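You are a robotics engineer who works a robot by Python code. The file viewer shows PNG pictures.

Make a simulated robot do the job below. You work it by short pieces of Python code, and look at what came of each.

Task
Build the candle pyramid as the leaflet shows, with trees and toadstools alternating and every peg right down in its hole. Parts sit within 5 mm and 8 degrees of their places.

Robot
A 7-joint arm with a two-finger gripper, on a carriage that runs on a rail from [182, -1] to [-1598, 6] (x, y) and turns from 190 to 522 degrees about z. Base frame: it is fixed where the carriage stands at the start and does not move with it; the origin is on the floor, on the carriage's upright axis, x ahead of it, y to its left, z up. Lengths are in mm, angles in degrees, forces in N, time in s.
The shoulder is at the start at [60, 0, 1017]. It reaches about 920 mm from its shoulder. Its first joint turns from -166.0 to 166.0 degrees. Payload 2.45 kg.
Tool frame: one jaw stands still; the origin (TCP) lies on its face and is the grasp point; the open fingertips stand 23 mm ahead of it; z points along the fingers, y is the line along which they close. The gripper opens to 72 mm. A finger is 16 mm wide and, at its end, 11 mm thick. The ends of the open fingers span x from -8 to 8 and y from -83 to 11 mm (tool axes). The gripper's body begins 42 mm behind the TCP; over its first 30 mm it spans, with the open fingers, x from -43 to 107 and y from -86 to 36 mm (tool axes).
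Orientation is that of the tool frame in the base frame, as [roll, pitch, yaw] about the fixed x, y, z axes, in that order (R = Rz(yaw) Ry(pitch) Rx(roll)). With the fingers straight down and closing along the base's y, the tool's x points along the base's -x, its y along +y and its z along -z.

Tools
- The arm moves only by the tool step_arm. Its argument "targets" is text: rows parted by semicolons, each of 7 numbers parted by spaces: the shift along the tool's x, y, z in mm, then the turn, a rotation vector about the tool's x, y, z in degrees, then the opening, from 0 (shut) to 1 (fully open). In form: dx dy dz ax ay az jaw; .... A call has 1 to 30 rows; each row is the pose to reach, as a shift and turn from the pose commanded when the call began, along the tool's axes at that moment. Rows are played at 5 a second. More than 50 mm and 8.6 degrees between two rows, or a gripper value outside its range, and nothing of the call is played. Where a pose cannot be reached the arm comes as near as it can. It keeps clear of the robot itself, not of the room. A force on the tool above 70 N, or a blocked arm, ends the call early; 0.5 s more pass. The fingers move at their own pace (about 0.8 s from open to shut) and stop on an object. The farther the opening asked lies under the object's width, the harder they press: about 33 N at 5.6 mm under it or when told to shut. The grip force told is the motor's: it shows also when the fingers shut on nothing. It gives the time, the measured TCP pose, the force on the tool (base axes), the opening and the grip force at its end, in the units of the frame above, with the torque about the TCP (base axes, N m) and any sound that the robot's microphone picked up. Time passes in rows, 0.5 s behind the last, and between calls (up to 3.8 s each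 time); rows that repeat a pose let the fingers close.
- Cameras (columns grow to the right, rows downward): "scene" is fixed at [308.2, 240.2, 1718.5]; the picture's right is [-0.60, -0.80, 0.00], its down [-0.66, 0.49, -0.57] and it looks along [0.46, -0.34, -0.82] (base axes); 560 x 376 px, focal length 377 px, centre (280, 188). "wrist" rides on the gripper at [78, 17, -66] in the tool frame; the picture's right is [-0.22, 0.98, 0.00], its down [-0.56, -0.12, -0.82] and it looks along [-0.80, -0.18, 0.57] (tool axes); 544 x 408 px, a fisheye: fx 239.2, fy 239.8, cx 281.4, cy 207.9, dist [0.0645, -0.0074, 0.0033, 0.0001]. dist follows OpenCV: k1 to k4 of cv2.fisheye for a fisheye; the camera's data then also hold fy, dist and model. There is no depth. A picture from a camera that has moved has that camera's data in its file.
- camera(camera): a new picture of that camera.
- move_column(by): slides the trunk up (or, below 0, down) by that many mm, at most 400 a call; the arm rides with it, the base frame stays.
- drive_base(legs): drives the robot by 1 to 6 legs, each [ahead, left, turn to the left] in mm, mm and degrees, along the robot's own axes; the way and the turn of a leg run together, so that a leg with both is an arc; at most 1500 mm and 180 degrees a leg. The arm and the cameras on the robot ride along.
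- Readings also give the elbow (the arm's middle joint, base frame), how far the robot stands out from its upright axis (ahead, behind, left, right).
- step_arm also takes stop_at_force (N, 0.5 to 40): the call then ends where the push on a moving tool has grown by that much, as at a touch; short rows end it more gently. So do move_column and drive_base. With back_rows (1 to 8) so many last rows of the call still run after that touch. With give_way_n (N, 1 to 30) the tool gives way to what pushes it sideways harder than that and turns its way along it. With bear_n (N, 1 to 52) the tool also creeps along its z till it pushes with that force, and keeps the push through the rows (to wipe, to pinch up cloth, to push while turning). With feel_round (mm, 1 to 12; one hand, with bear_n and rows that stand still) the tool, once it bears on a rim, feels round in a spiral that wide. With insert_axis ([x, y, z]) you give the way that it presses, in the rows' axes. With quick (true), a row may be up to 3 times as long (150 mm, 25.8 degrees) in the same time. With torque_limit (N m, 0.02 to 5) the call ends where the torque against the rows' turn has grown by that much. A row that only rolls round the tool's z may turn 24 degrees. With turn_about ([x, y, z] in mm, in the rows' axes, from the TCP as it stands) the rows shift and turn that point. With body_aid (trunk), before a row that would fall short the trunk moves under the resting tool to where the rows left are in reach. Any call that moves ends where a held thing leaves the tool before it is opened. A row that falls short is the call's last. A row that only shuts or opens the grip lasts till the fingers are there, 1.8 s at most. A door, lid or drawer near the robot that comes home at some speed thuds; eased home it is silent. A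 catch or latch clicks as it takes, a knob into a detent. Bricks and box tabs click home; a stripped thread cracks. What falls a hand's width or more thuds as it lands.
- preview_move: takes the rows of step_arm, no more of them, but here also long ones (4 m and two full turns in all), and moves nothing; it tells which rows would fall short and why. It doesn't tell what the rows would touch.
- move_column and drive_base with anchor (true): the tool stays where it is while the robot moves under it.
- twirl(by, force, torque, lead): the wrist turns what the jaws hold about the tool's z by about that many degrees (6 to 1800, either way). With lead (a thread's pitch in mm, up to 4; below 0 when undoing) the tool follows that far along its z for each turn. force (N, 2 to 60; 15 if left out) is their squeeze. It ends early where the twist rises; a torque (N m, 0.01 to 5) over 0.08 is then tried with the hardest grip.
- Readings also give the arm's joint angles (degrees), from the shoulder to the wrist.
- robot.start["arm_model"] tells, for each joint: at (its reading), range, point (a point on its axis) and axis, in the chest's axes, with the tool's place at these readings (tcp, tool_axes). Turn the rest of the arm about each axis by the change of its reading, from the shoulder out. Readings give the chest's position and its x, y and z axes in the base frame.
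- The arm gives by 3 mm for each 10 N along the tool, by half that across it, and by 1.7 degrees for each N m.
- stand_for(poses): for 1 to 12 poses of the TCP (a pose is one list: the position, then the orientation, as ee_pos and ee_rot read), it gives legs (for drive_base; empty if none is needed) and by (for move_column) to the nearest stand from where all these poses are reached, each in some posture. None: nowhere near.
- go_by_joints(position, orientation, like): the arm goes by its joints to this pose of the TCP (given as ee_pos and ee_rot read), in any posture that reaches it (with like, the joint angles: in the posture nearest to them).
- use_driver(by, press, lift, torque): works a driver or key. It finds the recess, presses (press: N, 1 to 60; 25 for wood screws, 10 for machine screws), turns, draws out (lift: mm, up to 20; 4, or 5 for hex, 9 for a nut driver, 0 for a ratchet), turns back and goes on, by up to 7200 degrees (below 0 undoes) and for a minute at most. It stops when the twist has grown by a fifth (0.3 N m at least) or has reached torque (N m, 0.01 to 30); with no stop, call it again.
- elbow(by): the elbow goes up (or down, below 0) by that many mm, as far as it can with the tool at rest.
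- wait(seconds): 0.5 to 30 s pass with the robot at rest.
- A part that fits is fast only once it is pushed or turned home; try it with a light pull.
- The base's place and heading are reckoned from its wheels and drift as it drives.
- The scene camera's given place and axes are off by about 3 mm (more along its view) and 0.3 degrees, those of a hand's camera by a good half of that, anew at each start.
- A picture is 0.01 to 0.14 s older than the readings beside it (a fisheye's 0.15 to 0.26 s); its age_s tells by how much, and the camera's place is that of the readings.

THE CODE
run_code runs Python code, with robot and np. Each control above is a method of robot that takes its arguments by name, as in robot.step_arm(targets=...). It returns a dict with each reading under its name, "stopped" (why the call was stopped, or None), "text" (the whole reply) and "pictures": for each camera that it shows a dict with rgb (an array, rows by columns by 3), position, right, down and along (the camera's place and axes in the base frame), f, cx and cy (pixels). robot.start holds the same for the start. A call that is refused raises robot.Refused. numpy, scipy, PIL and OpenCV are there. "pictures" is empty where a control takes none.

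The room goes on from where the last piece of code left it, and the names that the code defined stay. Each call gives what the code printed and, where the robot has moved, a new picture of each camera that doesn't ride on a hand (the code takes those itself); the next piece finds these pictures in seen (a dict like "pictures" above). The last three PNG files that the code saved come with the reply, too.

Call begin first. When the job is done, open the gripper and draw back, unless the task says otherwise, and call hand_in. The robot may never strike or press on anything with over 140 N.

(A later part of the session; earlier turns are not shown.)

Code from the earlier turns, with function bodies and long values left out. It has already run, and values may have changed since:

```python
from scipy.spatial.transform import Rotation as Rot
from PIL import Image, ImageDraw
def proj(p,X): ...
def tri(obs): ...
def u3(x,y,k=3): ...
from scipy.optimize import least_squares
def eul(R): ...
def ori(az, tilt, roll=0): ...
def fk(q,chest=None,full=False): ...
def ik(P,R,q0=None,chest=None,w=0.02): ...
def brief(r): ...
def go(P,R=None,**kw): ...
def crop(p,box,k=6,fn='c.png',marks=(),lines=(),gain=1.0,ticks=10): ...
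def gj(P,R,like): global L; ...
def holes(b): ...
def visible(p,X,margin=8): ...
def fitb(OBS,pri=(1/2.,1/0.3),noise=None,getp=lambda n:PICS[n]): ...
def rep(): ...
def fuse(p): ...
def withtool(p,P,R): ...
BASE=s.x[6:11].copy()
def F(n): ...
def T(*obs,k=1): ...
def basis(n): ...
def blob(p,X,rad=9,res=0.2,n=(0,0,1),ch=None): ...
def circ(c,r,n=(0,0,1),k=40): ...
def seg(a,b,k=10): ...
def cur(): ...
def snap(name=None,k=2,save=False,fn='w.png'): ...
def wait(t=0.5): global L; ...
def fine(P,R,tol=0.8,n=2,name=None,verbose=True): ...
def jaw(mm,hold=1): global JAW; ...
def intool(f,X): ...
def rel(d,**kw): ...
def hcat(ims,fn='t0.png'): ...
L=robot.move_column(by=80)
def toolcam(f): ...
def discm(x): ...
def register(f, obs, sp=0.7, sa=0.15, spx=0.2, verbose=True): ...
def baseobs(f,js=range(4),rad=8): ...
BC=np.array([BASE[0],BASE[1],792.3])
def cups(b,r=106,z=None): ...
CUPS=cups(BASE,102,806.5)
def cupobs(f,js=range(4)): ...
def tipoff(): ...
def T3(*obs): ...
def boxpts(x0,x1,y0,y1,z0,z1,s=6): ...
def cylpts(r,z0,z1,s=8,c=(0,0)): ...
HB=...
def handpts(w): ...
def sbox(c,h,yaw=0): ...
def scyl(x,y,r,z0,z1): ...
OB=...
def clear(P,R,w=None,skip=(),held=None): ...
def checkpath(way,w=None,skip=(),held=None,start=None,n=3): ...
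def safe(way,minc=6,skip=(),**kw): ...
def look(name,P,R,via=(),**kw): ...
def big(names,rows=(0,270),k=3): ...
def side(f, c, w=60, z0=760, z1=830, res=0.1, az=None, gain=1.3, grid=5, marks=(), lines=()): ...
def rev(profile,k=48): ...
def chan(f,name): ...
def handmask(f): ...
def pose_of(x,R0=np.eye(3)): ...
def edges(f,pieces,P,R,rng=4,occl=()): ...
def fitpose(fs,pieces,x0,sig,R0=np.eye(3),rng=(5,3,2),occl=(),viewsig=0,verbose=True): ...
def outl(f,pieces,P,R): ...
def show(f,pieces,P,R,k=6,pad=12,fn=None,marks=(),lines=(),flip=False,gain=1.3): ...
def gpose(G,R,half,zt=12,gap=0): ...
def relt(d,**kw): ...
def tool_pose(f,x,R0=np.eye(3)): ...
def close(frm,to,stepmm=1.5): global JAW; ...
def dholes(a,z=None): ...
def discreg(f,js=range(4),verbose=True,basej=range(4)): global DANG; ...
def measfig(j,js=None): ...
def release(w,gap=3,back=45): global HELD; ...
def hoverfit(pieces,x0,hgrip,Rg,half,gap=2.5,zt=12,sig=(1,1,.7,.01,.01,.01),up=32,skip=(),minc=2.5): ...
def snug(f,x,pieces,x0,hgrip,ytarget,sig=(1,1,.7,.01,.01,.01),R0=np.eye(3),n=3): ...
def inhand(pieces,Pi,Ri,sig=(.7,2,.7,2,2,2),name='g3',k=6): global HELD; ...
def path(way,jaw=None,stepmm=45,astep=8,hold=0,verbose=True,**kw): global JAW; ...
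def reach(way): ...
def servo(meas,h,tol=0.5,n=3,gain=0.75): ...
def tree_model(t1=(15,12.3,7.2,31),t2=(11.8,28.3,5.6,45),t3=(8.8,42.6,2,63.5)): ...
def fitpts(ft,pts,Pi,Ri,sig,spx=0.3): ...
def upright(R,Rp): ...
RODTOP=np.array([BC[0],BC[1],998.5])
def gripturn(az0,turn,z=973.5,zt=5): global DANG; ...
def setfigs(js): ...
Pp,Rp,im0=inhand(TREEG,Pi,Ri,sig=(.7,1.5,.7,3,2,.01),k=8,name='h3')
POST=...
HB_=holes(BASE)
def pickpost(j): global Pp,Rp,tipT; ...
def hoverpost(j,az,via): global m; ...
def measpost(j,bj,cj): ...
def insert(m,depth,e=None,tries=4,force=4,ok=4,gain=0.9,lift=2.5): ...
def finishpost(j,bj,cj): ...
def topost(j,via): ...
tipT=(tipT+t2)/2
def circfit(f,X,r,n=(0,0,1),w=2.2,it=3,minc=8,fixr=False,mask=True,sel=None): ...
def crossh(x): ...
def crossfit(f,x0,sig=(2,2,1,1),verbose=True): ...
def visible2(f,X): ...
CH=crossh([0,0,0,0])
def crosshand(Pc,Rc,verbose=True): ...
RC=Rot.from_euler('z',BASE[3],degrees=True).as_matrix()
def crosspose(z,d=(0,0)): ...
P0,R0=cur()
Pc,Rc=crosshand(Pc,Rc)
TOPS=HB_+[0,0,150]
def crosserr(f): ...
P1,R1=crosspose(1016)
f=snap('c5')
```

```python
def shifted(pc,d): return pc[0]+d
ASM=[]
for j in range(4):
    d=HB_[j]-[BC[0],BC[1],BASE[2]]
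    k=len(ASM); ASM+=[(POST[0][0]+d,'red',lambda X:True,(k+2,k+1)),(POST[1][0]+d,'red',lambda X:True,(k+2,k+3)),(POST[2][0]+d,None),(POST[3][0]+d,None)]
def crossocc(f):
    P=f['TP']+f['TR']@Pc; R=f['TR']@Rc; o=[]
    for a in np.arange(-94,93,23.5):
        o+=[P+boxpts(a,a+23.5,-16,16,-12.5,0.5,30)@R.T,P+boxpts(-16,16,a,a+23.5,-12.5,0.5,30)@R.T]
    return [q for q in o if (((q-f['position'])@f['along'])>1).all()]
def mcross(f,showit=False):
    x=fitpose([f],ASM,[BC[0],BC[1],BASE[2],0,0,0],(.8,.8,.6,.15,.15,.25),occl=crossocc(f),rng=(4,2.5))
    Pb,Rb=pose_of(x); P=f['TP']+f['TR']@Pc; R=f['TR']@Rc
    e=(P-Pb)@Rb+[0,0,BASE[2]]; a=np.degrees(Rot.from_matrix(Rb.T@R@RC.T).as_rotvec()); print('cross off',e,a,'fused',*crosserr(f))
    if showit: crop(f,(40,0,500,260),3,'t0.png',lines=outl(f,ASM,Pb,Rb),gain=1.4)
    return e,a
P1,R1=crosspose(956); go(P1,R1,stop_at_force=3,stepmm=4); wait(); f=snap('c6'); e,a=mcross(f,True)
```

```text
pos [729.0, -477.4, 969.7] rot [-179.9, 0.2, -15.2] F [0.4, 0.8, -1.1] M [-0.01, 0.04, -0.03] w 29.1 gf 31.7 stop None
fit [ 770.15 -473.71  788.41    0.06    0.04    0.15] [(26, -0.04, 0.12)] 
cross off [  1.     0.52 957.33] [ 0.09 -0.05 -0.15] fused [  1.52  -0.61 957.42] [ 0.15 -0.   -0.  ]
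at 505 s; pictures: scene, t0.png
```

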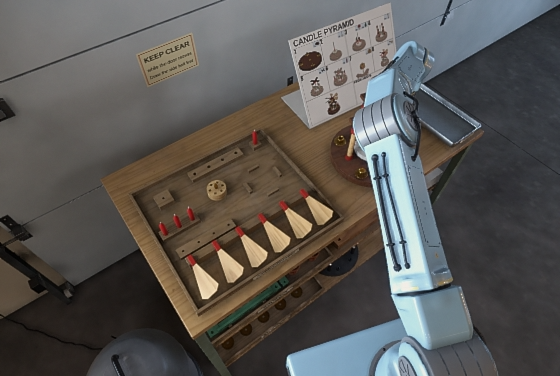

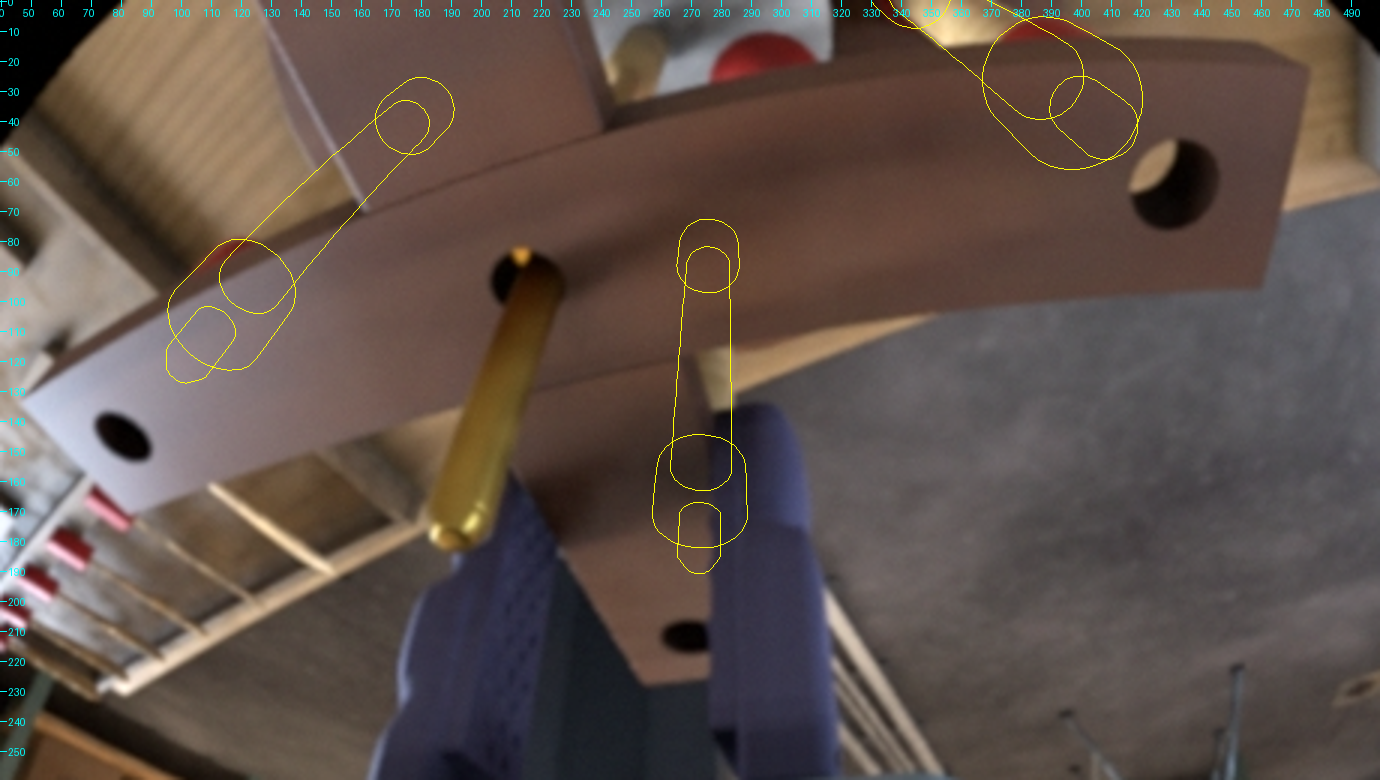

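```python
rel([-0.9,-0.5,-4],stop_at_force=3,stepmm=1.5); wait(); f=snap('c7'); print(crosserr(f))
r=rel([0,0,-22],stop_at_force=3,stepmm=1.2); wait(); f=snap('c7'); print(crosserr(f),L['wrist_force'],L['moment'])
crop(f,(40,0,500,260),3,'t0.png',gain=1.4)
```

```text
pos [726.7, -477.0, 964.2] rot [-179.9, 0.2, -15.2] F [-0.4, 0.2, -0.7] M [0.0, 0.05, 0.0] w 29.1 gf 31.9 stop None
(array([ -0.25,  -0.38, 952.6 ]), array([ 0.13, -0.01, -0.02]))
pos [726.9, -477.7, 948.7] rot [-180.0, 0.1, -15.2] F [0.3, 0.8, 0.5] M [-0.09, -0.01, -0.03] w 29.1 gf 31.5 stop stopped in row 17: the force on the tool changed by as much as was asked; the commanded pose now lies on the row's line, as far along as the tool got
(array([ -0.34,  -1.3 , 935.9 ]), array([ 0.06, -0.09, -0.01])) [1.0, 0.0, 0.3] [-0.07, -0.01, 0.02]
at 511 s; pictures: scene, t0.png
```

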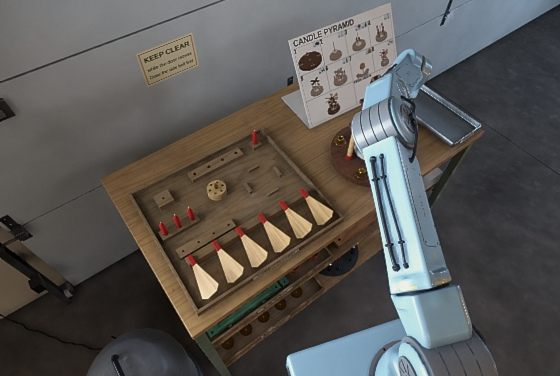

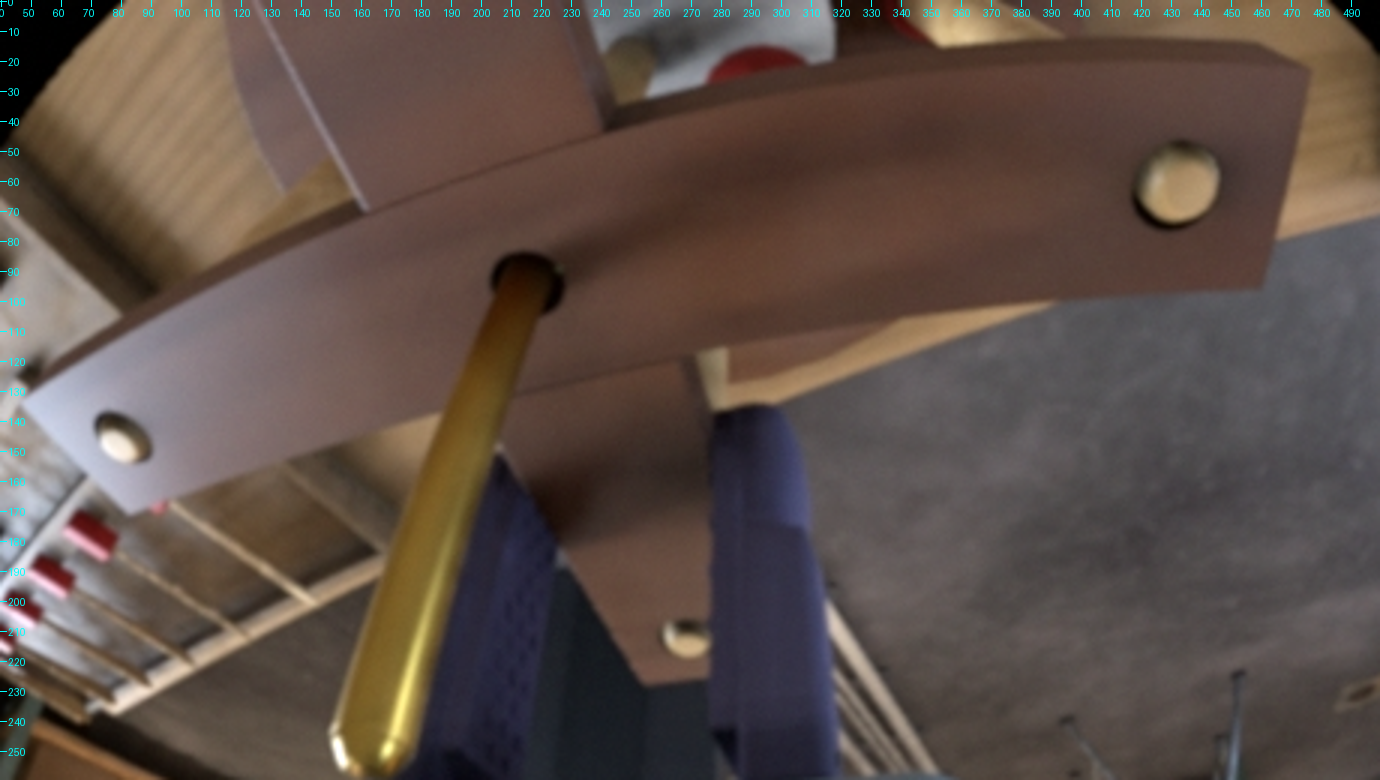

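```python
rel([0,0,-3],stop_at_force=5,stepmm=1); wait(); print(crosserr(snap()),L['wrist_force'])
release(42,3,0); rel([-5,0,45],stop_at_force=4)
OB['X1']=sbox([BC[0],BC[1],930.3],[94,15,6],BASE[3]);OB['X2']=sbox([BC[0],BC[1],930.3],[15,94,6],BASE[3])
P0,R0=cur(); f=look('v3',[720,-440,1030],ori(-35,45,0),via=[(P0+[-20,5,45],R0)])
crop(f,(100,0,480,260),4,'t0.png',gain=1.4,marks=crossh([BC[0],BC[1],936.3,BASE[3]]))
```

```text
pos [727.5, -477.7, 948.2] rot [180.0, 0.0, -15.1] F [0.5, -0.6, 3.9] M [-0.13, -0.06, 0.01] w 29.1 gf 32.3 stop None
(array([  0.26,  -1.18, 935.22]), array([-0.05, -0.22,  0.07])) [-0.2, 0.4, 4.3]
jaw 33.7 0.0 F [-0.3, 0.8, 0.9] None
pos [722.9, -478.1, 988.5] rot [180.0, 0.1, -15.1] F [-1.0, 0.1, 0.0] M [0.04, 0.0, -0.01] w 42.2 gf 0.1 stop None
v3 [-7.8, 47.6, -45.8, 102.8, -59.1, -37.1, -88.4] [538.7, -115.5, 1348.3]
at 519 s; pictures: scene, t0.png
```

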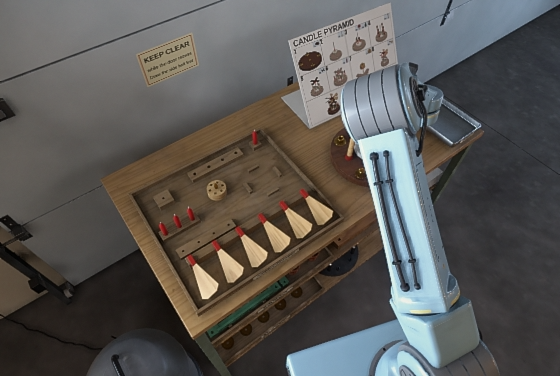

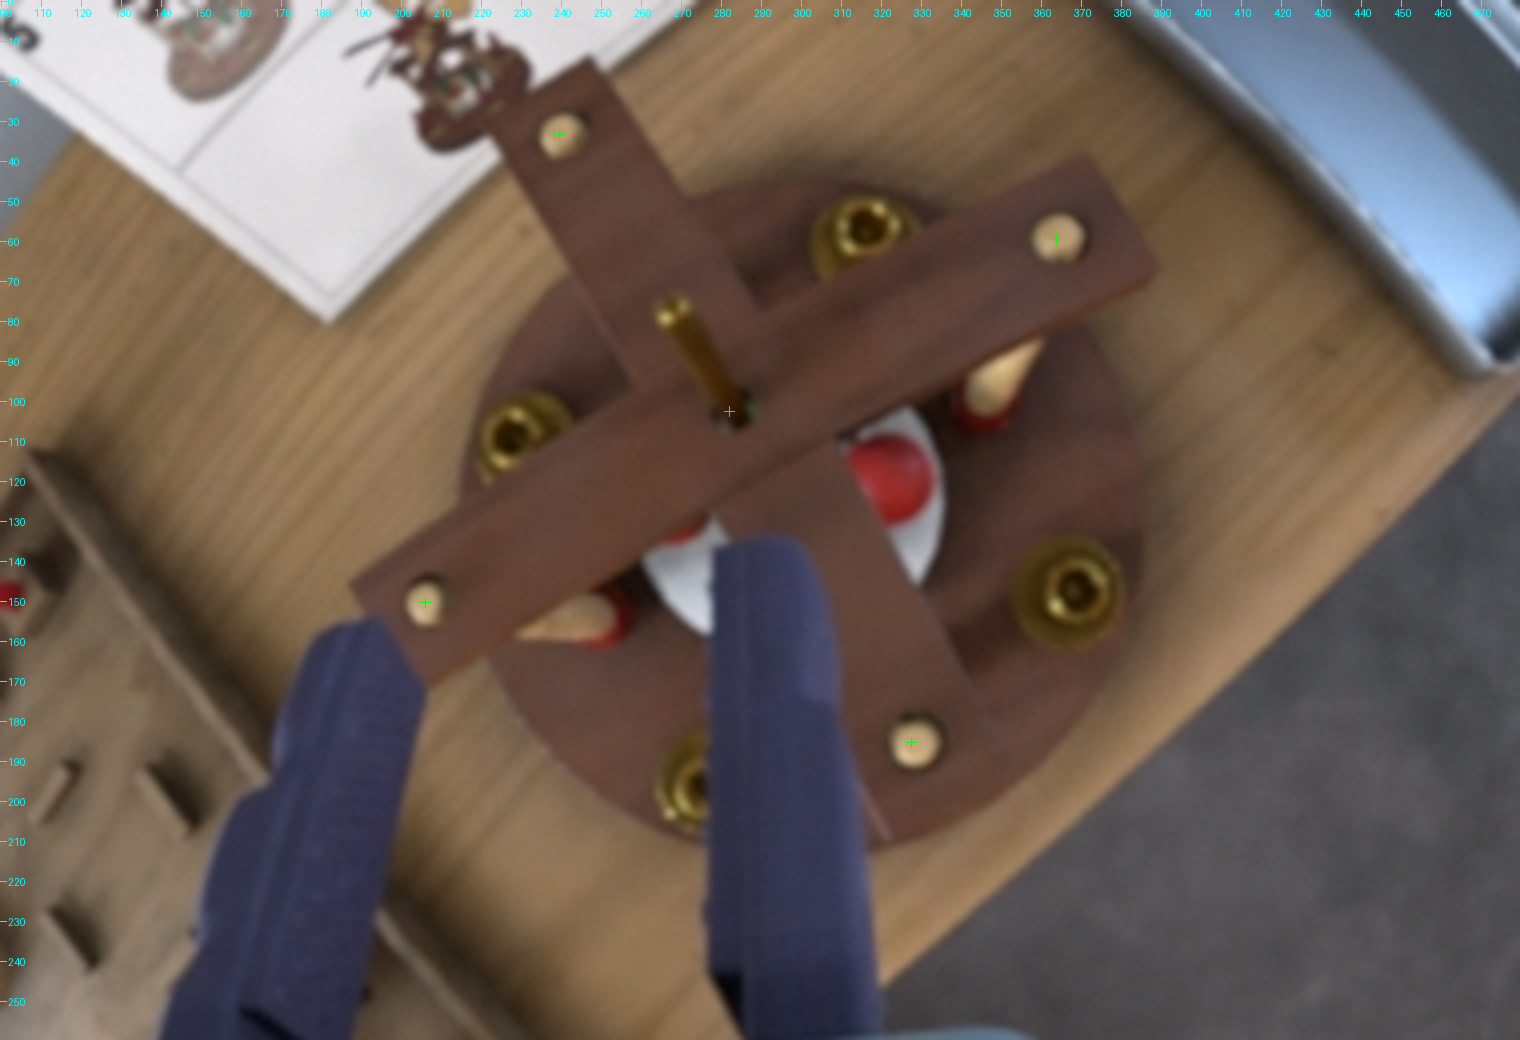

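```python
HB['flange']=np.vstack([cylpts(32,-80,-72),cylpts(47,-130,-80,5)]); HB['wrist']=cylpts(58,-240,-130); HB['body']=boxpts(-43,24,-86,36,-73,-42)
def wristof(P,R): return P-R[:,2]*181.6
print('max reach',[np.linalg.norm(fk([0,60,0,a,0,0,0],full=True)[2][5]-fk([0,60,0,a,0,0,0],full=True)[2][1]).round(1) for a in (2,10,15,20,25,30,40)])
SH=fk(L['joint angles'],full=True)[2][1]; print(SH)
def setasm(b):
    global BASE,BC,CUPS,HB_,RODTOP
    BASE=np.array(b,float); BC=np.array([b[0],b[1],792.3]); CUPS=cups(BASE,102,806.5); HB_=holes(BASE); RODTOP=np.array([b[0],b[1],998.5])
    for k in [k for k in OB if k.startswith('fig') and k!='figrack']: del OB[k]
    OB.update(base=scyl(b[0],b[1],128,750,788.3),disc=scyl(b[0],b[1],55,790,810.7),collar=scyl(b[0],b[1],49,790,876),rod=scyl(b[0],b[1],3.5,790,999),
      X1=sbox([b[0],b[1],930.3],[94,15,6],b[3]),X2=sbox([b[0],b[1],930.3],[15,94,6],b[3]))
    for j in range(4):
        OB['cup%d'%j]=scyl(*CUPS[j][:2],11,780,807); OB['cupd%d'%j]=scyl(*CUPS[j][:2],21,780,794)
        OB['P%d'%j]=scyl(*HB_[j][:2],11,905,925); OB['Pp%d'%j]=scyl(*HB_[j][:2],7.5,788,939)
        if 'C%d'%j in OB: OB['C%d'%j]=scyl(*CUPS[j][:2],7,790,873)
BASE0=BASE.copy(); setasm(BASE0)
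def scan(j,azs,ts=(0,10,20,30,40,50),n=4):
    out=[]
    for roll in (0,180):
        for t in ts:
            for az in azs:
                R=ori(az,t,roll); P=gpose([*CUPS[j][:2],843],R,6.5,15); d=np.linalg.norm((wristof(P,R)-SH)[:2])
                if d>790: continue
                c1=clear(P,R,22,skip=['cup%d'%j])[:1]+clear(P+[0,0,20],R,22)[:1]; c1=min(c1) if c1 else (30,)
                if c1[0]>4: out.append((round(d),roll,t,az,c1))
    return sorted(out)[:n]
print(scan(3,range(-180,180,10)))
for dth,dx,dy in ((-8,-3,3),(-15,-5,15),(-22,-8,22),(0,-25,35)):
    setasm(BASE0+[dx,dy,0,dth,0]); print(dth,dx,dy,scan(3,range(-20,70,5),ts=(15,25,35,45),n=3))
setasm(BASE0)
print(robot.stand_for(poses=[[*map(float,CUPS[3][:2]),858.,180.,0.,30.]])['text'])
```

```text
max reach [np.float64(731.3), np.float64(734.0), np.float64(733.9), np.float64(732.5), np.float64(729.6), np.float64(725.4), np.float64(712.8)]
[ 231.58  -20.54 1097.  ]
[]
-8 -3 3 []
-15 -5 15 [(778, 180, 45, 45, (7.0, 'body', 'X2')), (784, 180, 35, 50, (6.6, 'flange', 'X2')), (785, 180, 25, 55, (4.3, 'flange', 'X2'))]
-22 -8 22 [(741, 180, 45, 35, (5.2, 'body', 'X2')), (753, 180, 45, 40, (8.3, 'body', 'X2')), (761, 180, 35, 45, (8.4, 'flange', 'X2'))]
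0 -25 35 []
legs: None
by: None
at 519 s; pictures: scene
```

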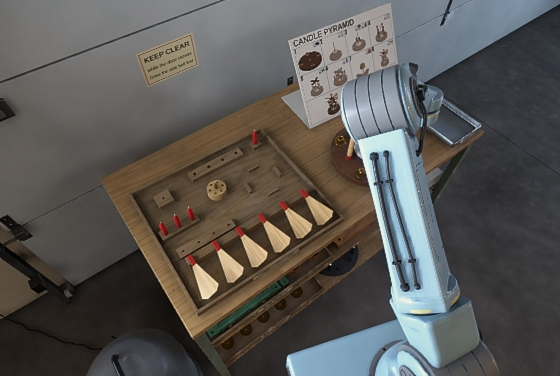

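```python
def scan(j,azs,ts=(0,10,20,30,40,50),n=4,dmax=728,rolls=(0,180)):
    out=[]
    for roll in rolls:
        for t in ts:
            for az in azs:
                R=ori(az,t,roll); P=gpose([*CUPS[j][:2],843],R,6.5,15); d=np.linalg.norm((wristof(P,R)-SH)[:2])
                if d>dmax: continue
                c1=clear(P,R,22,skip=['cup%d'%j])[:1]+clear(P+[0,0,20],R,22)[:1]; c1=min(c1) if c1 else (30,)
                if c1[0]>4: out.append((c1,round(d),roll,t,az))
    return sorted(out,reverse=True)[:n]
for j,azs in ((0,range(-140,-50,10)),(1,range(-100,-10,15)),(2,range(-30,70,15))):
    for rl in (0,180): print(j,scan(j,azs,ts=(20,30,45,60),n=3,rolls=(rl,)))
for dth,dx,dy in ((-28,-12,25),(-35,-15,30),(-45,-10,20)):
    setasm(BASE0+[dx,dy,0,dth,0]); print(dth,dx,dy,scan(3,range(0,70,5),ts=(25,35,45),n=3))
setasm(BASE0)
```

```text
0 [((12.0, 'cam', 'X2'), 719, 0, 60, -110), ((9.7, 'cam', 'X2'), 720, 0, 45, -110), ((9.5, 'cam', 'X2'), 696, 0, 45, -100)]
0 []
1 [((35.4, 'fmov', 'Pp1'), 470, 0, 60, -70), ((35.1, 'fmov', 'Pp1'), 505, 0, 60, -85), ((29.9, 'cam', 'X1'), 447, 0, 60, -55)]
1 [((23.8, 'cam', 'table'), 439, 180, 60, -40), ((20.9, 'cam', 'blade5'), 481, 180, 45, -55), ((17.3, 'cam', 'blade5'), 531, 180, 45, -85)]
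2 [((34.9, 'fmov', 'Pp2'), 624, 0, 60, 15), ((33.4, 'cam', 'X2'), 668, 0, 60, 30), ((31.7, 'fmov', 'collar'), 581, 0, 60, 0)]
2 [((34.9, 'body', 'X2'), 654, 180, 45, 30), ((33.1, 'cam', 'table'), 611, 180, 60, 15), ((28.2, 'body', 'X1'), 570, 180, 60, 0)]
-28 -12 25 [((5.8, 'body', 'X2'), 719, 180, 45, 30)]
-35 -15 30 [((14.6, 'body', 'X2'), 728, 180, 35, 40), ((12.5, 'body', 'X2'), 718, 180, 45, 35), ((11.3, 'flange', 'X2'), 718, 180, 35, 35)]
-45 -10 20 [((15.6, 'body', 'X2'), 717, 180, 45, 35), ((14.8, 'body', 'X2'), 726, 180, 35, 40), ((14.6, 'body', 'X2'), 716, 180, 35, 35)]
at 519 s; pictures: none, as the robot has not moved
```

```python
def candle_model(bot): return [(rev([(6.7,bot),(6.7,-13),(2,0)]),'red',lambda X:True,()),(rev([(.9,0),(.9,7.5)],8),None)]
CAND=[(candle_model(-59)[0][0],'red',lambda X:X[2]>-55,(1,)),candle_model(-59)[1]]
XC=[]
for j,(x_,y_,vs) in enumerate([(894.3,114.8,['t3','t4','t5','f1']),(896,157.4,['t3','t4','h0','h1']),(897.5,200,['t3','t4','h0']),(1018,-190,['t0','t5'])]):
    if j==3: q_=tri([(F('t0'),*u3(336,47,2)),(F('t5'),*u3(1590,213))]); print(q_); x_,y_=q_[0][:2]
    XC.append(fitpose([F(n) for n in vs],CAND,[x_,y_,840,0,0,0],[2,2,1,.7,.7,.01],viewsig=.6))
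    OB['candle%d'%j]=scyl(*XC[j][:2],7,765,848)
jaw(26)
Rg=ori(-1,45,0); j=2; Pg=gpose(XC[j][:3]-[0,0,23],Rg,6.5,15,3)
print(clear(Pg,Rg,26,skip=['candle2'])[:4])
safe([([700,-300,1030],ori(-20,45,0)),([780,120,950],Rg),(Pg-Rg[:,2]*45,Rg)]); wait(); f=snap('k0'); print(L['joint angles'],L['elbow'])
x=fitpose([f],CAND,XC[j],(1,1,.7,.4,.4,.01)); show(f,CAND,*pose_of(x),k=6,pad=40,fn='t0.png')
```

```text
fit [893.74 114.82 839.64   0.39  -0.15  -0.  ] [(53, 0.02, 0.2), (57, -0.12, 0.19), (55, 0.2, 0.2), (85, -0.03, 0.08)] [-0.54  0.71 -0.27 -0.17 -0.32  0.06  0.34 -0.43 -0.51  0.33  0.04  0.59]
fit [893.67 156.6  841.39   0.46  -1.01   0.  ] [(53, 0.03, 0.09), (57, 0.18, 0.19), (47, -0.28, 0.28), (66, -0.51, 0.51)] [-0.73  0.76 -0.24 -0.4   0.32 -0.59  0.01 -0.55  0.45  0.91 -0.6   0.88]
fit [895.   199.45 840.89  -0.11   0.01   0.  ] [(48, 0.09, 0.2), (55, -0.11, 0.18), (52, -0.28, 0.28)] [-0.23  0.2  -0.12 -0.04  0.14  0.16  0.05 -0.39  0.28]
(array([1022.86, -194.72,  842.01]), [0.15, 0.15])
fit [1022.78 -195.1   840.64   -0.05    0.02    0.  ] [(35, -0.15, 0.15), (37, -0.11, 0.12)] [ 0.15  0.16  0.23 -0.16 -0.19 -0.  ]
jaw 26.0 0.5 F [-0.3, 0.1, 0.4] None
[(11.9, 'ffix', 'candle1'), (18.6, 'fmov', 'wallL'), (25.6, 'ffix', 'candlerack'), (25.6, 'fmov', 'candlerack')]
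pos [851.6, 189.6, 860.6] rot [-179.7, -45.0, -1.3] F [-0.3, -0.1, -0.1] M [0.04, 0.0, -0.01] w 26.0 gf 0.1 stop None
[-67.2, 66.6, -36.6, 96.7, -11.3, -18.4, -115.1] [510.9, 247.8, 1229.0]
fit [896.7  198.13 841.48  -0.36  -0.04  -0.  ] [(48, -0.26, 0.31)]
at 524 s; pictures: scene, t0.png
```

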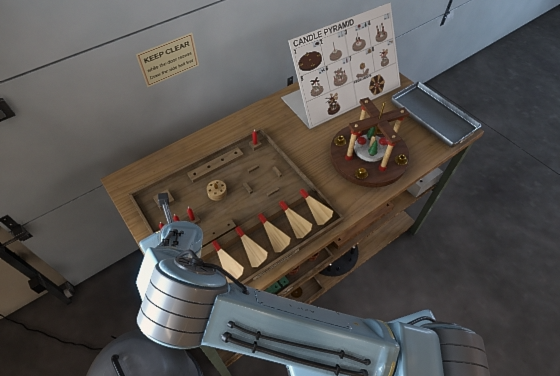

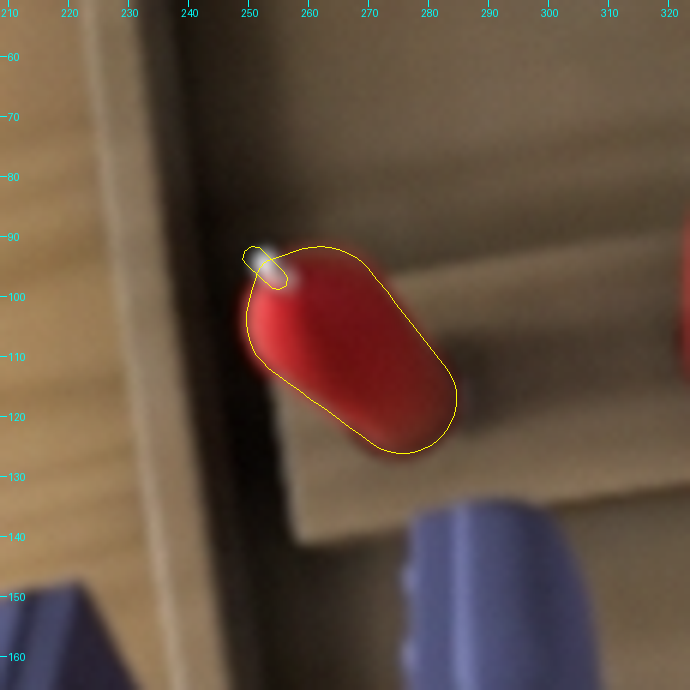

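```python
def candle_model(bot,lo=-55): return [(rev([(6.95,bot),(6.95,-13),(2,0)]),'red',lambda X:X[2]>lo,(1,)),(rev([(.9,0),(.9,7.5)],8),None)]
CAND=candle_model(-59); CBOT=-73; CANDF=candle_model(CBOT,-68)
def pickcandle(j):
    global Pp,Rp,tipT
    x0=XC[j].copy(); x0[2]=840.3; x0[3:]=0; sk=['candle%d'%j]; sg=(1.2,1.2,.5,.4,.4,.01)
    x=fitpose([snap()],CAND,x0,sg); Pg=gpose(x[:3]-[0,0,23],Rg,6.9,15,3.5); x0[:2]=x[:2]
    safe([(Pg,Rg)],minc=4,skip=sk,stop_at_force=3); wait(); f=snap('k1'); x=fitpose([f],CAND,x0,sg)
    f,x=snug(f,x,CAND,x0,-23,-7.1,sig=sg); Pi,Ri=tool_pose(f,x); a=show(f,CAND,*pose_of(x),k=5,pad=20)
    close(20,9); r=rel([0,0,10],stop_at_force=10); r=rel([0,0,25],stop_at_force=10)
    for s_ in sk: OB.pop(s_)
    Pp,Rp,b=inhand(CANDF,Pi,Ri,sig=(.5,1,.5,1,.7,.01),k=5,name='k2'); tipT=Pp+Rp@[0,0,CBOT]; print(Pi,tipT); hcat([a,b])
pickcandle(2)
```

```text
fit [896.99 198.17 840.39  -0.12  -0.1    0.  ] [(49, -0.05, 0.13)] 
pos [887.4, 186.2, 827.0] rot [179.9, -45.2, -1.0] F [-0.6, -0.3, -0.1] M [-0.03, 0.0, -0.02] w 26.0 gf 0.1 stop None
fit [895.68 199.11 840.38  -0.03  -0.04   0.  ] [(50, -0.04, 0.16)] 
grip point in tool [ -0.45 -11.49  13.07]
fit [896.16 200.36 840.41   0.06   0.01   0.  ] [(44, 0.03, 0.15)] 
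grip point in tool [-0.86 -7.89 12.28]
fit [895.71 200.13 840.3    0.06   0.04   0.  ] [(16, 0.21, 0.28)] 
grip point in tool [-1.28 -6.66 12.08]
closed 12.6 21.4 F [-0.7, 0.2, 0.9] None
pos [888.0, 193.1, 836.2] rot [179.6, -45.3, -1.0] F [-0.5, -2.0, 0.6] M [-0.07, 0.05, -0.02] w 12.6 gf 21.1 stop None
pos [889.6, 194.1, 861.0] rot [179.7, -45.2, -0.9] F [0.0, -0.4, -0.1] M [-0.01, -0.01, 0.01] w 12.6 gf 21.5 stop None
fit [15.22 -6.51 -3.94  0.03  0.08  0.  ] [(13, 0.02, 0.07)] 
[15.07 -6.61 -4.09] [-36.6   -6.7   47.48]
at 535 s; pictures: scene, t0.png
```

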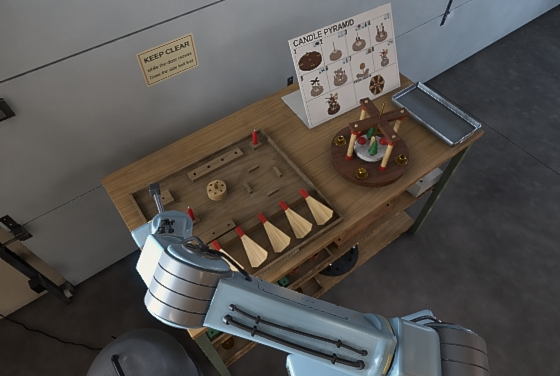

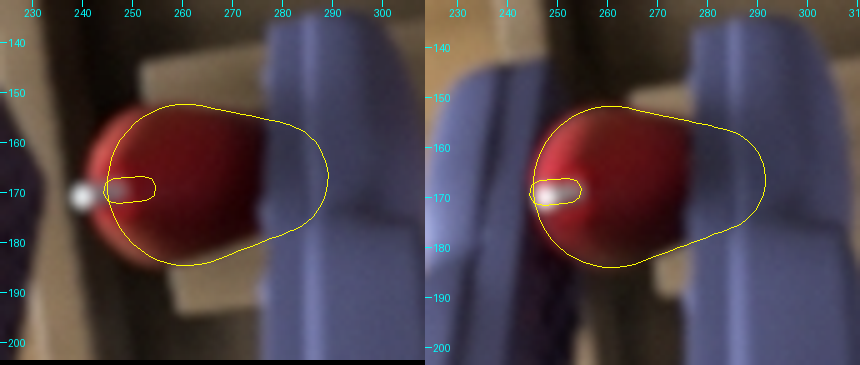

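```python
tipT[1]=-6.4
def hovercandle(j,az,t,roll,via,h=18):
    R=upright(ori(az,t,roll),Rp); Ph=CUPS[j]+[0,0,h]-R@tipT
    print('at depth',clear(Ph-[0,0,h+15],R,20,skip=['cup%d'%j])[:3],ik(Ph-[0,0,h+15],R)[1])
    safe([(a,R if b is None else b) for a,b in via],minc=5); print(L['joint angles'],L['elbow'])
    safe([(Ph,R)],minc=5); print(L['joint angles'],L['elbow'])
    wait(); f=snap('k3'); crop(f,(100,0,480,260),3,'t0.png',marks=[*CUPS],lines=[circ(CUPS[j],11),circ(CUPS[j]-[0,0,15],20)],gain=1.3)
P0,R0=cur()
hovercandle(0,-105,45,0,[(P0+[-20,0,70],R0),([840,-50,940],ori(-40,45,0)),([885,-300,910],None),([880,-365,890],None)])
```

```text
at depth [(11.1, 'cam', 'X2'), (15.2, 'cam', 'P1'), (18.6, 'cam', 'Pp1')] 0.06047889126976339
pos [879.6, -366.0, 892.5] rot [179.3, -45.3, -104.2] F [-0.6, 0.6, 1.6] M [-0.03, 0.0, 0.02] w 12.6 gf 20.7 stop None
[-13.8, 86.2, -50.6, 35.0, -15.4, 75.8, -111.5] [632.9, -91.9, 1097.6]
pos [853.0, -412.8, 882.7] rot [-179.7, -45.0, -105.4] F [0.0, 0.2, 0.3] M [-0.04, -0.01, -0.02] w 12.6 gf 21.2 stop None
[-11.7, 85.0, -51.1, 41.3, -11.5, 67.3, -111.4] [632.2, -105.5, 1103.8]
at 540 s; pictures: scene, t0.png
```

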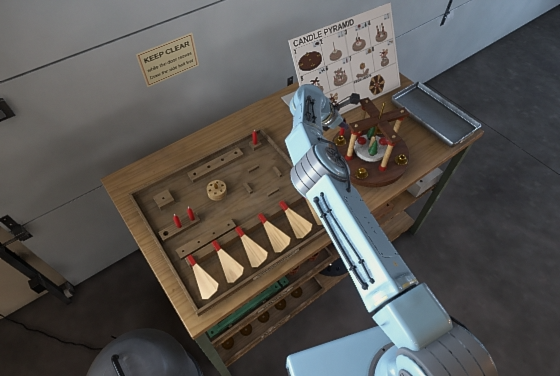

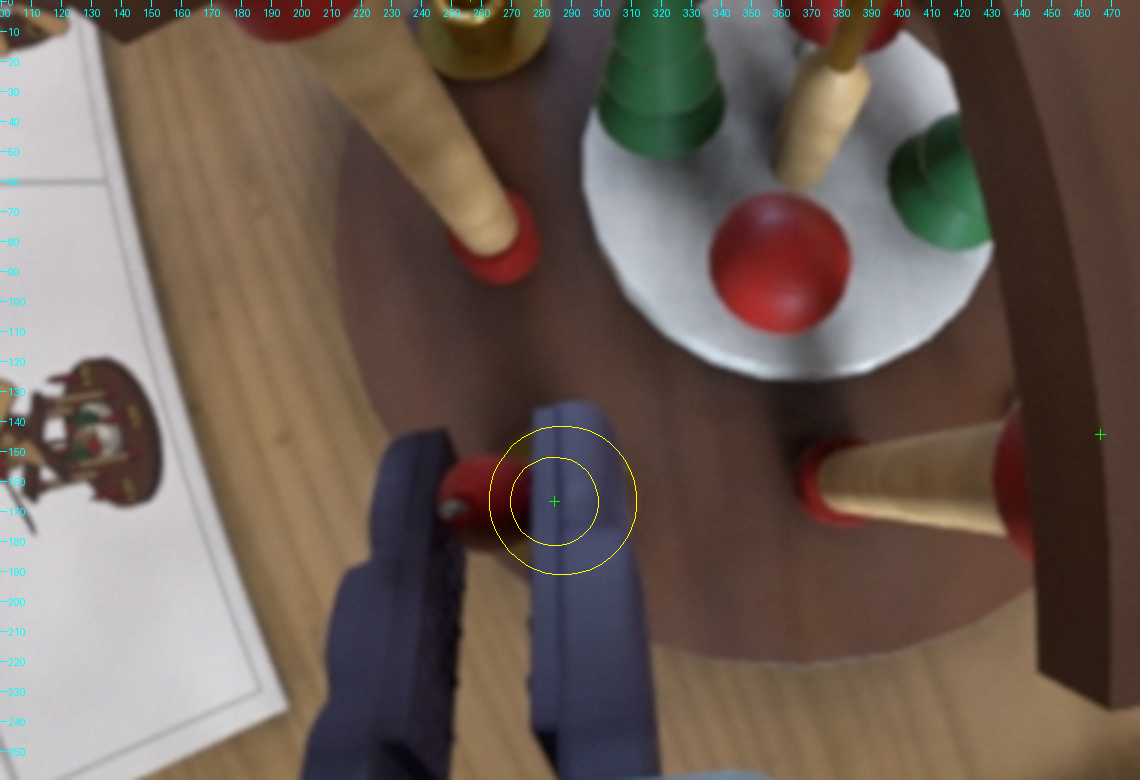

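```python
def asm_model(js):
    A=[]
    for j in js:
        d=HB_[j]-[BC[0],BC[1],BASE[2]]; k=len(A)
        A+=[(POST[0][0]+d,'red',lambda X:True,(k+1,k+2)),(POST[1][0]+d,None),(rev([(7.9,16),(7.9,120)])+d,None)]
    return A
def meascup(j,js,cj=()):
    A=asm_model(js)
    def m(f):
        x=fitpose([f],A,[BC[0],BC[1],BASE[2],0,0,0],(.8,.8,.6,.12,.12,.15),rng=(3.5,2.5)); Pb,Rb=pose_of(x)
        return f['TP']+f['TR']@tipT-(Pb+Rb@(CUPS[j]-[BC[0],BC[1],BASE[2]]))
    return m
m=meascup(0,(0,1))
servo(m,10,1.0,n=1); e=servo(m,4,0.5,n=2)
e=insert(m,15,e,force=4,tries=3)
```

```text
fit [ 769.38 -473.52  789.13    0.01   -0.03    0.01] [(81, -0.02, 0.22)] 
  e [-0.35  0.58 15.5 ] F [0.3, -0.2, -0.4]
fit [ 769.3  -472.83  789.19    0.01   -0.03    0.04] [(82, -0.01, 0.28)] 
  e [ 0.47  0.03 10.16] F [-0.5, 0.2, 0.1]
fit [ 769.11 -472.67  789.11    0.     -0.03   -0.06] [(80, -0.06, 0.21)] 
  e [ 0.51  0.03 10.34] F [-0.3, 0.1, -0.2]
fit [ 769.08 -474.    789.23    0.01   -0.04   -0.03] [(84, -0.07, 0.23)] 
  e [0.5  0.29 3.97] F [0.4, 0.1, 0.9]
fit [ 769.06 -474.02  789.08    0.01   -0.03   -0.02] [(83, -0.03, 0.28)] 
  e [0.54 0.29 4.18] F [-0.1, 0.8, 0.1]
fit [ 770.05 -473.63  788.84    0.03   -0.03    0.04] [(106, -0.08, 0.26)] 
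 try 0 [  0.56  -0.16 -17.1 ] [1.0, 1.4, -0.1] stopped
at 549 s; pictures: scene
```

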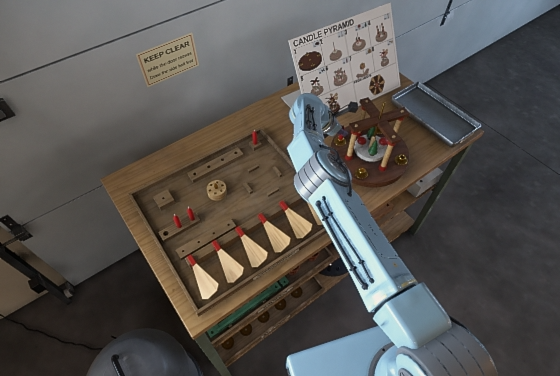

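```python
def finishcandle(j):
    rel([0,0,-4],stop_at_force=7,stepmm=1); wait(); print(m(snap()),L['wrist_force'])
    release(24,3,42); wait(); f=snap('k4')
    x=fitpose([f],candle_model(-56,-50),[*CUPS[j][:2],862.5,0,0,0],(.8,.8,2,1,1,.01)); print(CUPS[j])
    OB['C%d'%j]=scyl(*CUPS[j][:2],7,790,873)
    return show(f,candle_model(-56),*pose_of(x),k=5,pad=30,lines=[circ(CUPS[j],11)])
a=finishcandle(0)
j=1; Pg=gpose(XC[j][:3]-[0,0,23],Rg,6.5,15,3); P0,R0=cur(); jaw(30)
safe([(P0+[10,70,30],R0),([840,-100,940],ori(-45,45,0)),([800,120,930],Rg),(Pg-Rg[:,2]*45,Rg)]); wait(); print(L['joint angles'],L['elbow'])
pickcandle(1); hcat([a,Image.open('t0.png').copy()],'t1.png')
tipT[1]=-6.4; P0,R0=cur()
hovercandle(1,-70,45,0,[(P0+[-20,0,70],R0),([760,-120,940],ori(-45,45,0)),([700,-320,910],None)])
```

```text
pos [854.1, -413.8, 849.5] rot [-179.7, -45.1, -105.4] F [0.4, 0.0, -0.3] M [-0.02, -0.01, 0.0] w 12.6 gf 20.8 stop stopped in row 4: the force on the tool changed by as much as was asked; the commanded pose now lies on the row's line, as far along as the tool got
fit [ 769.69 -473.39  789.2     0.02   -0.05    0.01] [(109, -0.03, 0.26)] 
[  0.47  -0.07 -17.  ] [-0.4, -1.5, 0.7]
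jaw 17.5 0.2 F [-0.5, -0.1, 0.0] None
pos [856.6, -384.0, 878.3] rot [-179.7, -45.1, -105.3] F [-0.6, -0.5, 0.4] M [-0.02, 0.03, -0.02] w 23.4 gf 0.3 stop None
fit [ 857.73 -422.92  863.09   -0.32   -0.33    0.  ] [(45, 0.07, 0.25)] 
[ 858.05 -421.68  806.5 ]
jaw 29.6 0.1 F [0.7, 0.6, -0.7] None
pos [852.6, 147.2, 861.3] rot [179.7, -44.9, -1.0] F [-0.8, -0.7, 1.1] M [-0.05, -0.02, 0.0] w 29.6 gf 0.1 stop None
[-64.3, 65.3, -37.8, 100.3, -14.2, -23.4, -113.1] [518.8, 229.8, 1232.6]
fit [894.92 155.69 840.2    0.06  -0.01  -0.  ] [(45, 0.13, 0.19)] 
pos [885.2, 145.2, 827.8] rot [179.7, -44.9, -0.9] F [-0.8, 0.1, -0.2] M [-0.02, -0.01, 0.01] w 29.6 gf 0.1 stop None
fit [894.7  156.92 840.21   0.04  -0.04  -0.  ] [(53, 0.03, 0.1)] 
grip point in tool [ -1.11 -10.94  14.7 ]
fit [894.33 158.68 840.24   0.11   0.05   0.  ] [(44, 0.12, 0.14)] 
grip point in tool [-0.64 -7.41 13.95]
closed 12.4 32.6 F [0.8, 0.3, 0.6] None
pos [885.2, 150.4, 838.0] rot [-180.0, -45.1, -1.2] F [0.2, -0.3, -0.4] M [-0.03, -0.02, 0.0] w 12.4 gf 33.0 stop None
pos [886.9, 148.5, 862.7] rot [179.9, -45.1, -1.2] F [-0.8, 0.2, -0.8] M [0.0, 0.0, -0.01] w 12.4 gf 32.6 stop None
fit [15.58 -6.87 -2.3  -0.17  0.14 -0.  ] [(11, 0.06, 0.16)] 
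[15.63 -7.31 -2.31] [-35.92  -7.05  49.44]
at depth [(13.9, 'cam', 'X1'), (21.0, 'cam', 'Pp2'), (28.5, 'cam', 'P2')] 0.002579007010640814
pos [698.4, -320.3, 909.0] rot [179.7, -44.8, -69.5] F [-0.2, -0.2, 0.0] M [-0.05, 0.02, -0.02] w 12.4 gf 32.7 stop None
[-31.1, 60.6, -48.3, 114.9, -9.0, -11.9, -103.1] [595.4, 24.8, 1267.3]
pos [711.8, -376.6, 884.9] rot [179.6, -44.9, -69.7] F [-0.5, -0.3, -0.2] M [-0.04, -0.06, -0.02] w 12.4 gf 33.2 stop None
[-22.3, 64.3, -45.2, 106.6, -11.8, -11.5, -103.1] [611.5, -32.1, 1242.7]
at 575 s; pictures: scene, t1.png, t0.png
```

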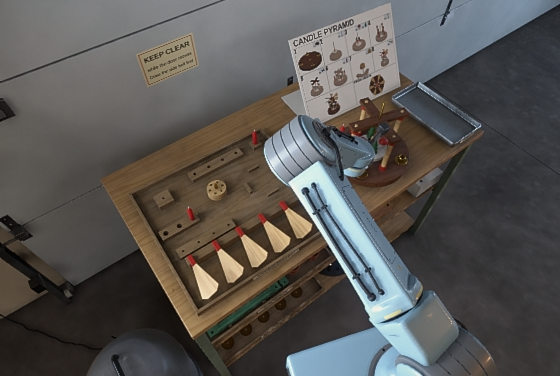

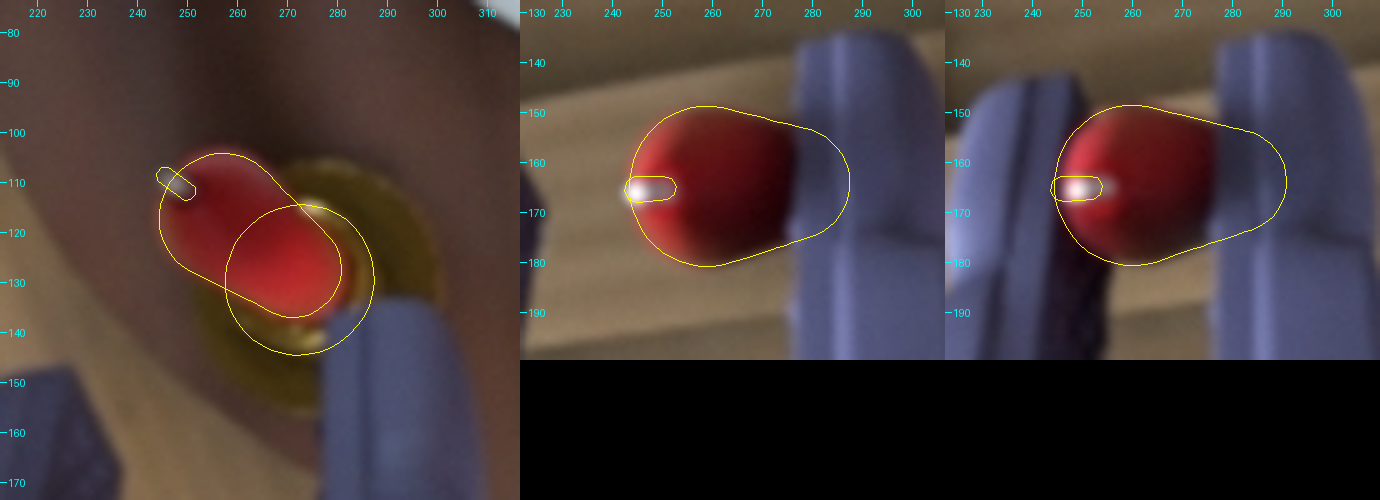

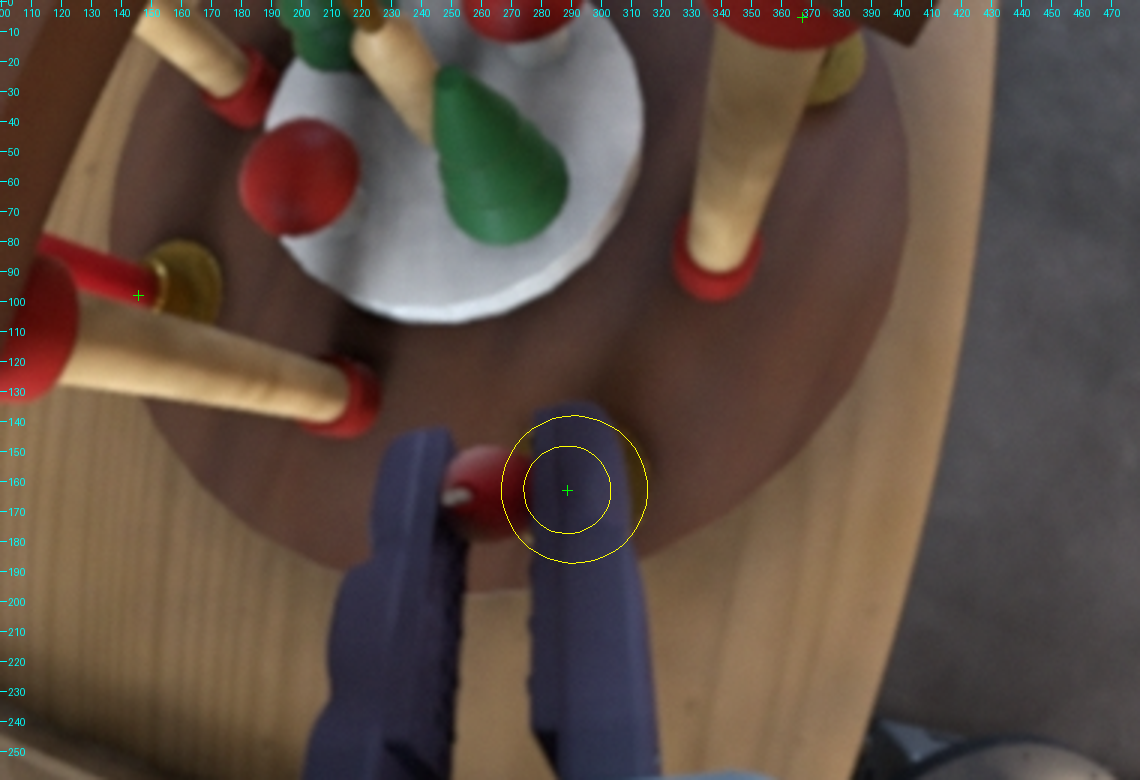

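```python
wait(); brief(L); print(tipT)
m=meascup(1,(0,1,2))
servo(m,10,1.0,n=1); e=servo(m,4,0.5,n=2)
e=insert(m,17,e,force=4,tries=3)
```

```text
pos [711.8, -376.6, 885.0] rot [179.7, -44.8, -70.0] F [-0.6, 0.0, -0.6] M [-0.01, -0.01, -0.01] w 12.4 gf 33.5 stop None
[-35.92  -6.4   49.44]
fit [ 769.2  -473.59  789.27    0.     -0.01    0.05] [(124, -0.1, 0.21)] 
  e [ 3.12  1.81 17.27] F [0.0, -0.3, -0.1]
fit [ 769.67 -473.32  789.66    0.01   -0.03   -0.  ] [(124, -0.11, 0.25)] 
  e [ 0.49 -0.72  9.71] F [-0.4, 0.1, -0.6]
fit [ 769.6  -473.41  789.66    0.01   -0.02   -0.  ] [(124, -0.1, 0.19)] 
  e [ 0.46 -0.67  9.74] F [0.4, 0.1, -1.0]
fit [ 769.53 -473.1   789.01    0.01   -0.01   -0.01] [(127, -0.1, 0.15)] 
  e [-0.45  0.03  2.76] F [0.0, -0.5, 0.5]
fit [ 769.4  -473.47  789.14    0.03    0.02    0.01] [(123, -0.02, 0.15)] 
 try 0 [  0.2   -0.15 -16.92] [0.0, -0.6, 0.4] stopped
at 583 s; pictures: scene
```

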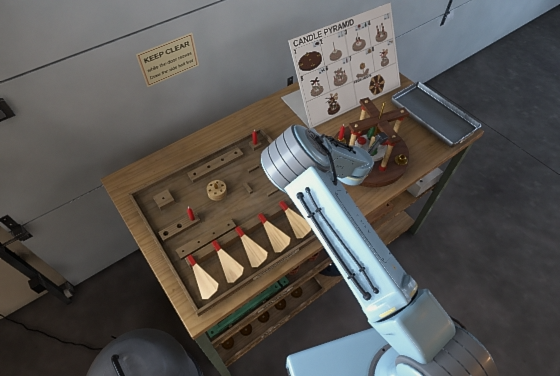

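```python
a=finishcandle(1); P0,R0=cur()
safe([(P0+[-30,50,60],R0),([600,-230,1020],ori(-40,40,0))]); print(L['joint angles'])
Pn=np.array([590,-260,1030.]);Rn=ori(-25,15,180); q=ik(Pn,Rn,[10,25,0,120,0,25,0])[0]; print(q)
gj(Pn,Rn,q); jaw(36)
Rd=ori(30,25,180); Gd=np.array([*CUPS[2][:2],803.5]); Pd=gpose(Gd,Rd,11,17,3); print(clear(Pd,Rd,36,skip=['cup2'])[:5])
f=look('d0',Pd-Rd[:,2]*35,Rd,via=[([590,-480,960],ori(10,25,180)),(Pd-Rd[:,2]*70+[-20,-10,0],Rd)])
hcat([a,side(f,CUPS[2],60,775,825,res=0.08,lines=[circ(CUPS[2],11),circ([*CUPS[2][:2],792],20)])])
```

```text
pos [709.1, -378.4, 851.4] rot [179.7, -44.8, -69.9] F [1.2, -1.9, 0.2] M [-0.02, -0.05, -0.04] w 12.4 gf 32.6 stop stopped in row 4: the force on the tool changed by as much as was asked; the commanded pose now lies on the row's line, as far along as the tool got
fit [ 769.62 -473.32  789.45    0.04    0.02   -0.04] [(121, -0.07, 0.21)] 
[  0.17  -0.12 -16.87] [2.0, -0.5, -0.3]
jaw 17.7 0.1 F [0.0, -0.4, 0.4] None
pos [694.5, -351.2, 879.1] rot [179.9, -45.1, -70.1] F [0.3, -0.6, 0.2] M [0.03, -0.01, -0.01] w 23.6 gf 0.1 stop None
fit [ 717.45 -385.88  862.77   -0.09    0.48   -0.  ] [(44, -0.1, 0.26)] 
[ 718.67 -384.49  806.5 ]
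pos [601.1, -230.0, 1022.4] rot [-179.8, -39.7, -40.1] F [-0.4, 0.9, -0.6] M [-0.01, 0.0, 0.0] w 23.6 gf 0.1 stop None
[-40.1, 31.6, -56.8, 142.3, -28.1, -30.6, -116.3]
[ 19.72  20.39   5.72 127.15  -3.76  20.51 -15.79]
pos [589.0, -258.6, 1030.4] rot [-180.0, 14.9, 155.0] F [-0.3, -0.2, 0.2] M [-0.04, -0.03, 0.0] w 23.6 gf 0.0 stop None
[20.3, 20.4, 6.2, 127.1, -4.2, 20.6, -15.5] [370.2, -132.2, 1457.6]
jaw 35.7 0.0 F [-0.5, -0.6, 0.4] None
[(0.7, 'ffix', 'cupd2'), (3.0, 'fmov', 'cupd2'), (6.4, 'ffix', 'base'), (6.4, 'fmov', 'base'), (25.3, 'body', 'Pp3')]
d0 [53.7, 72.4, 35.9, 66.9, -27.1, 53.2, -95.8] [366.5, -396.7, 1183.6]
at 598 s; pictures: scene, t0.png
```

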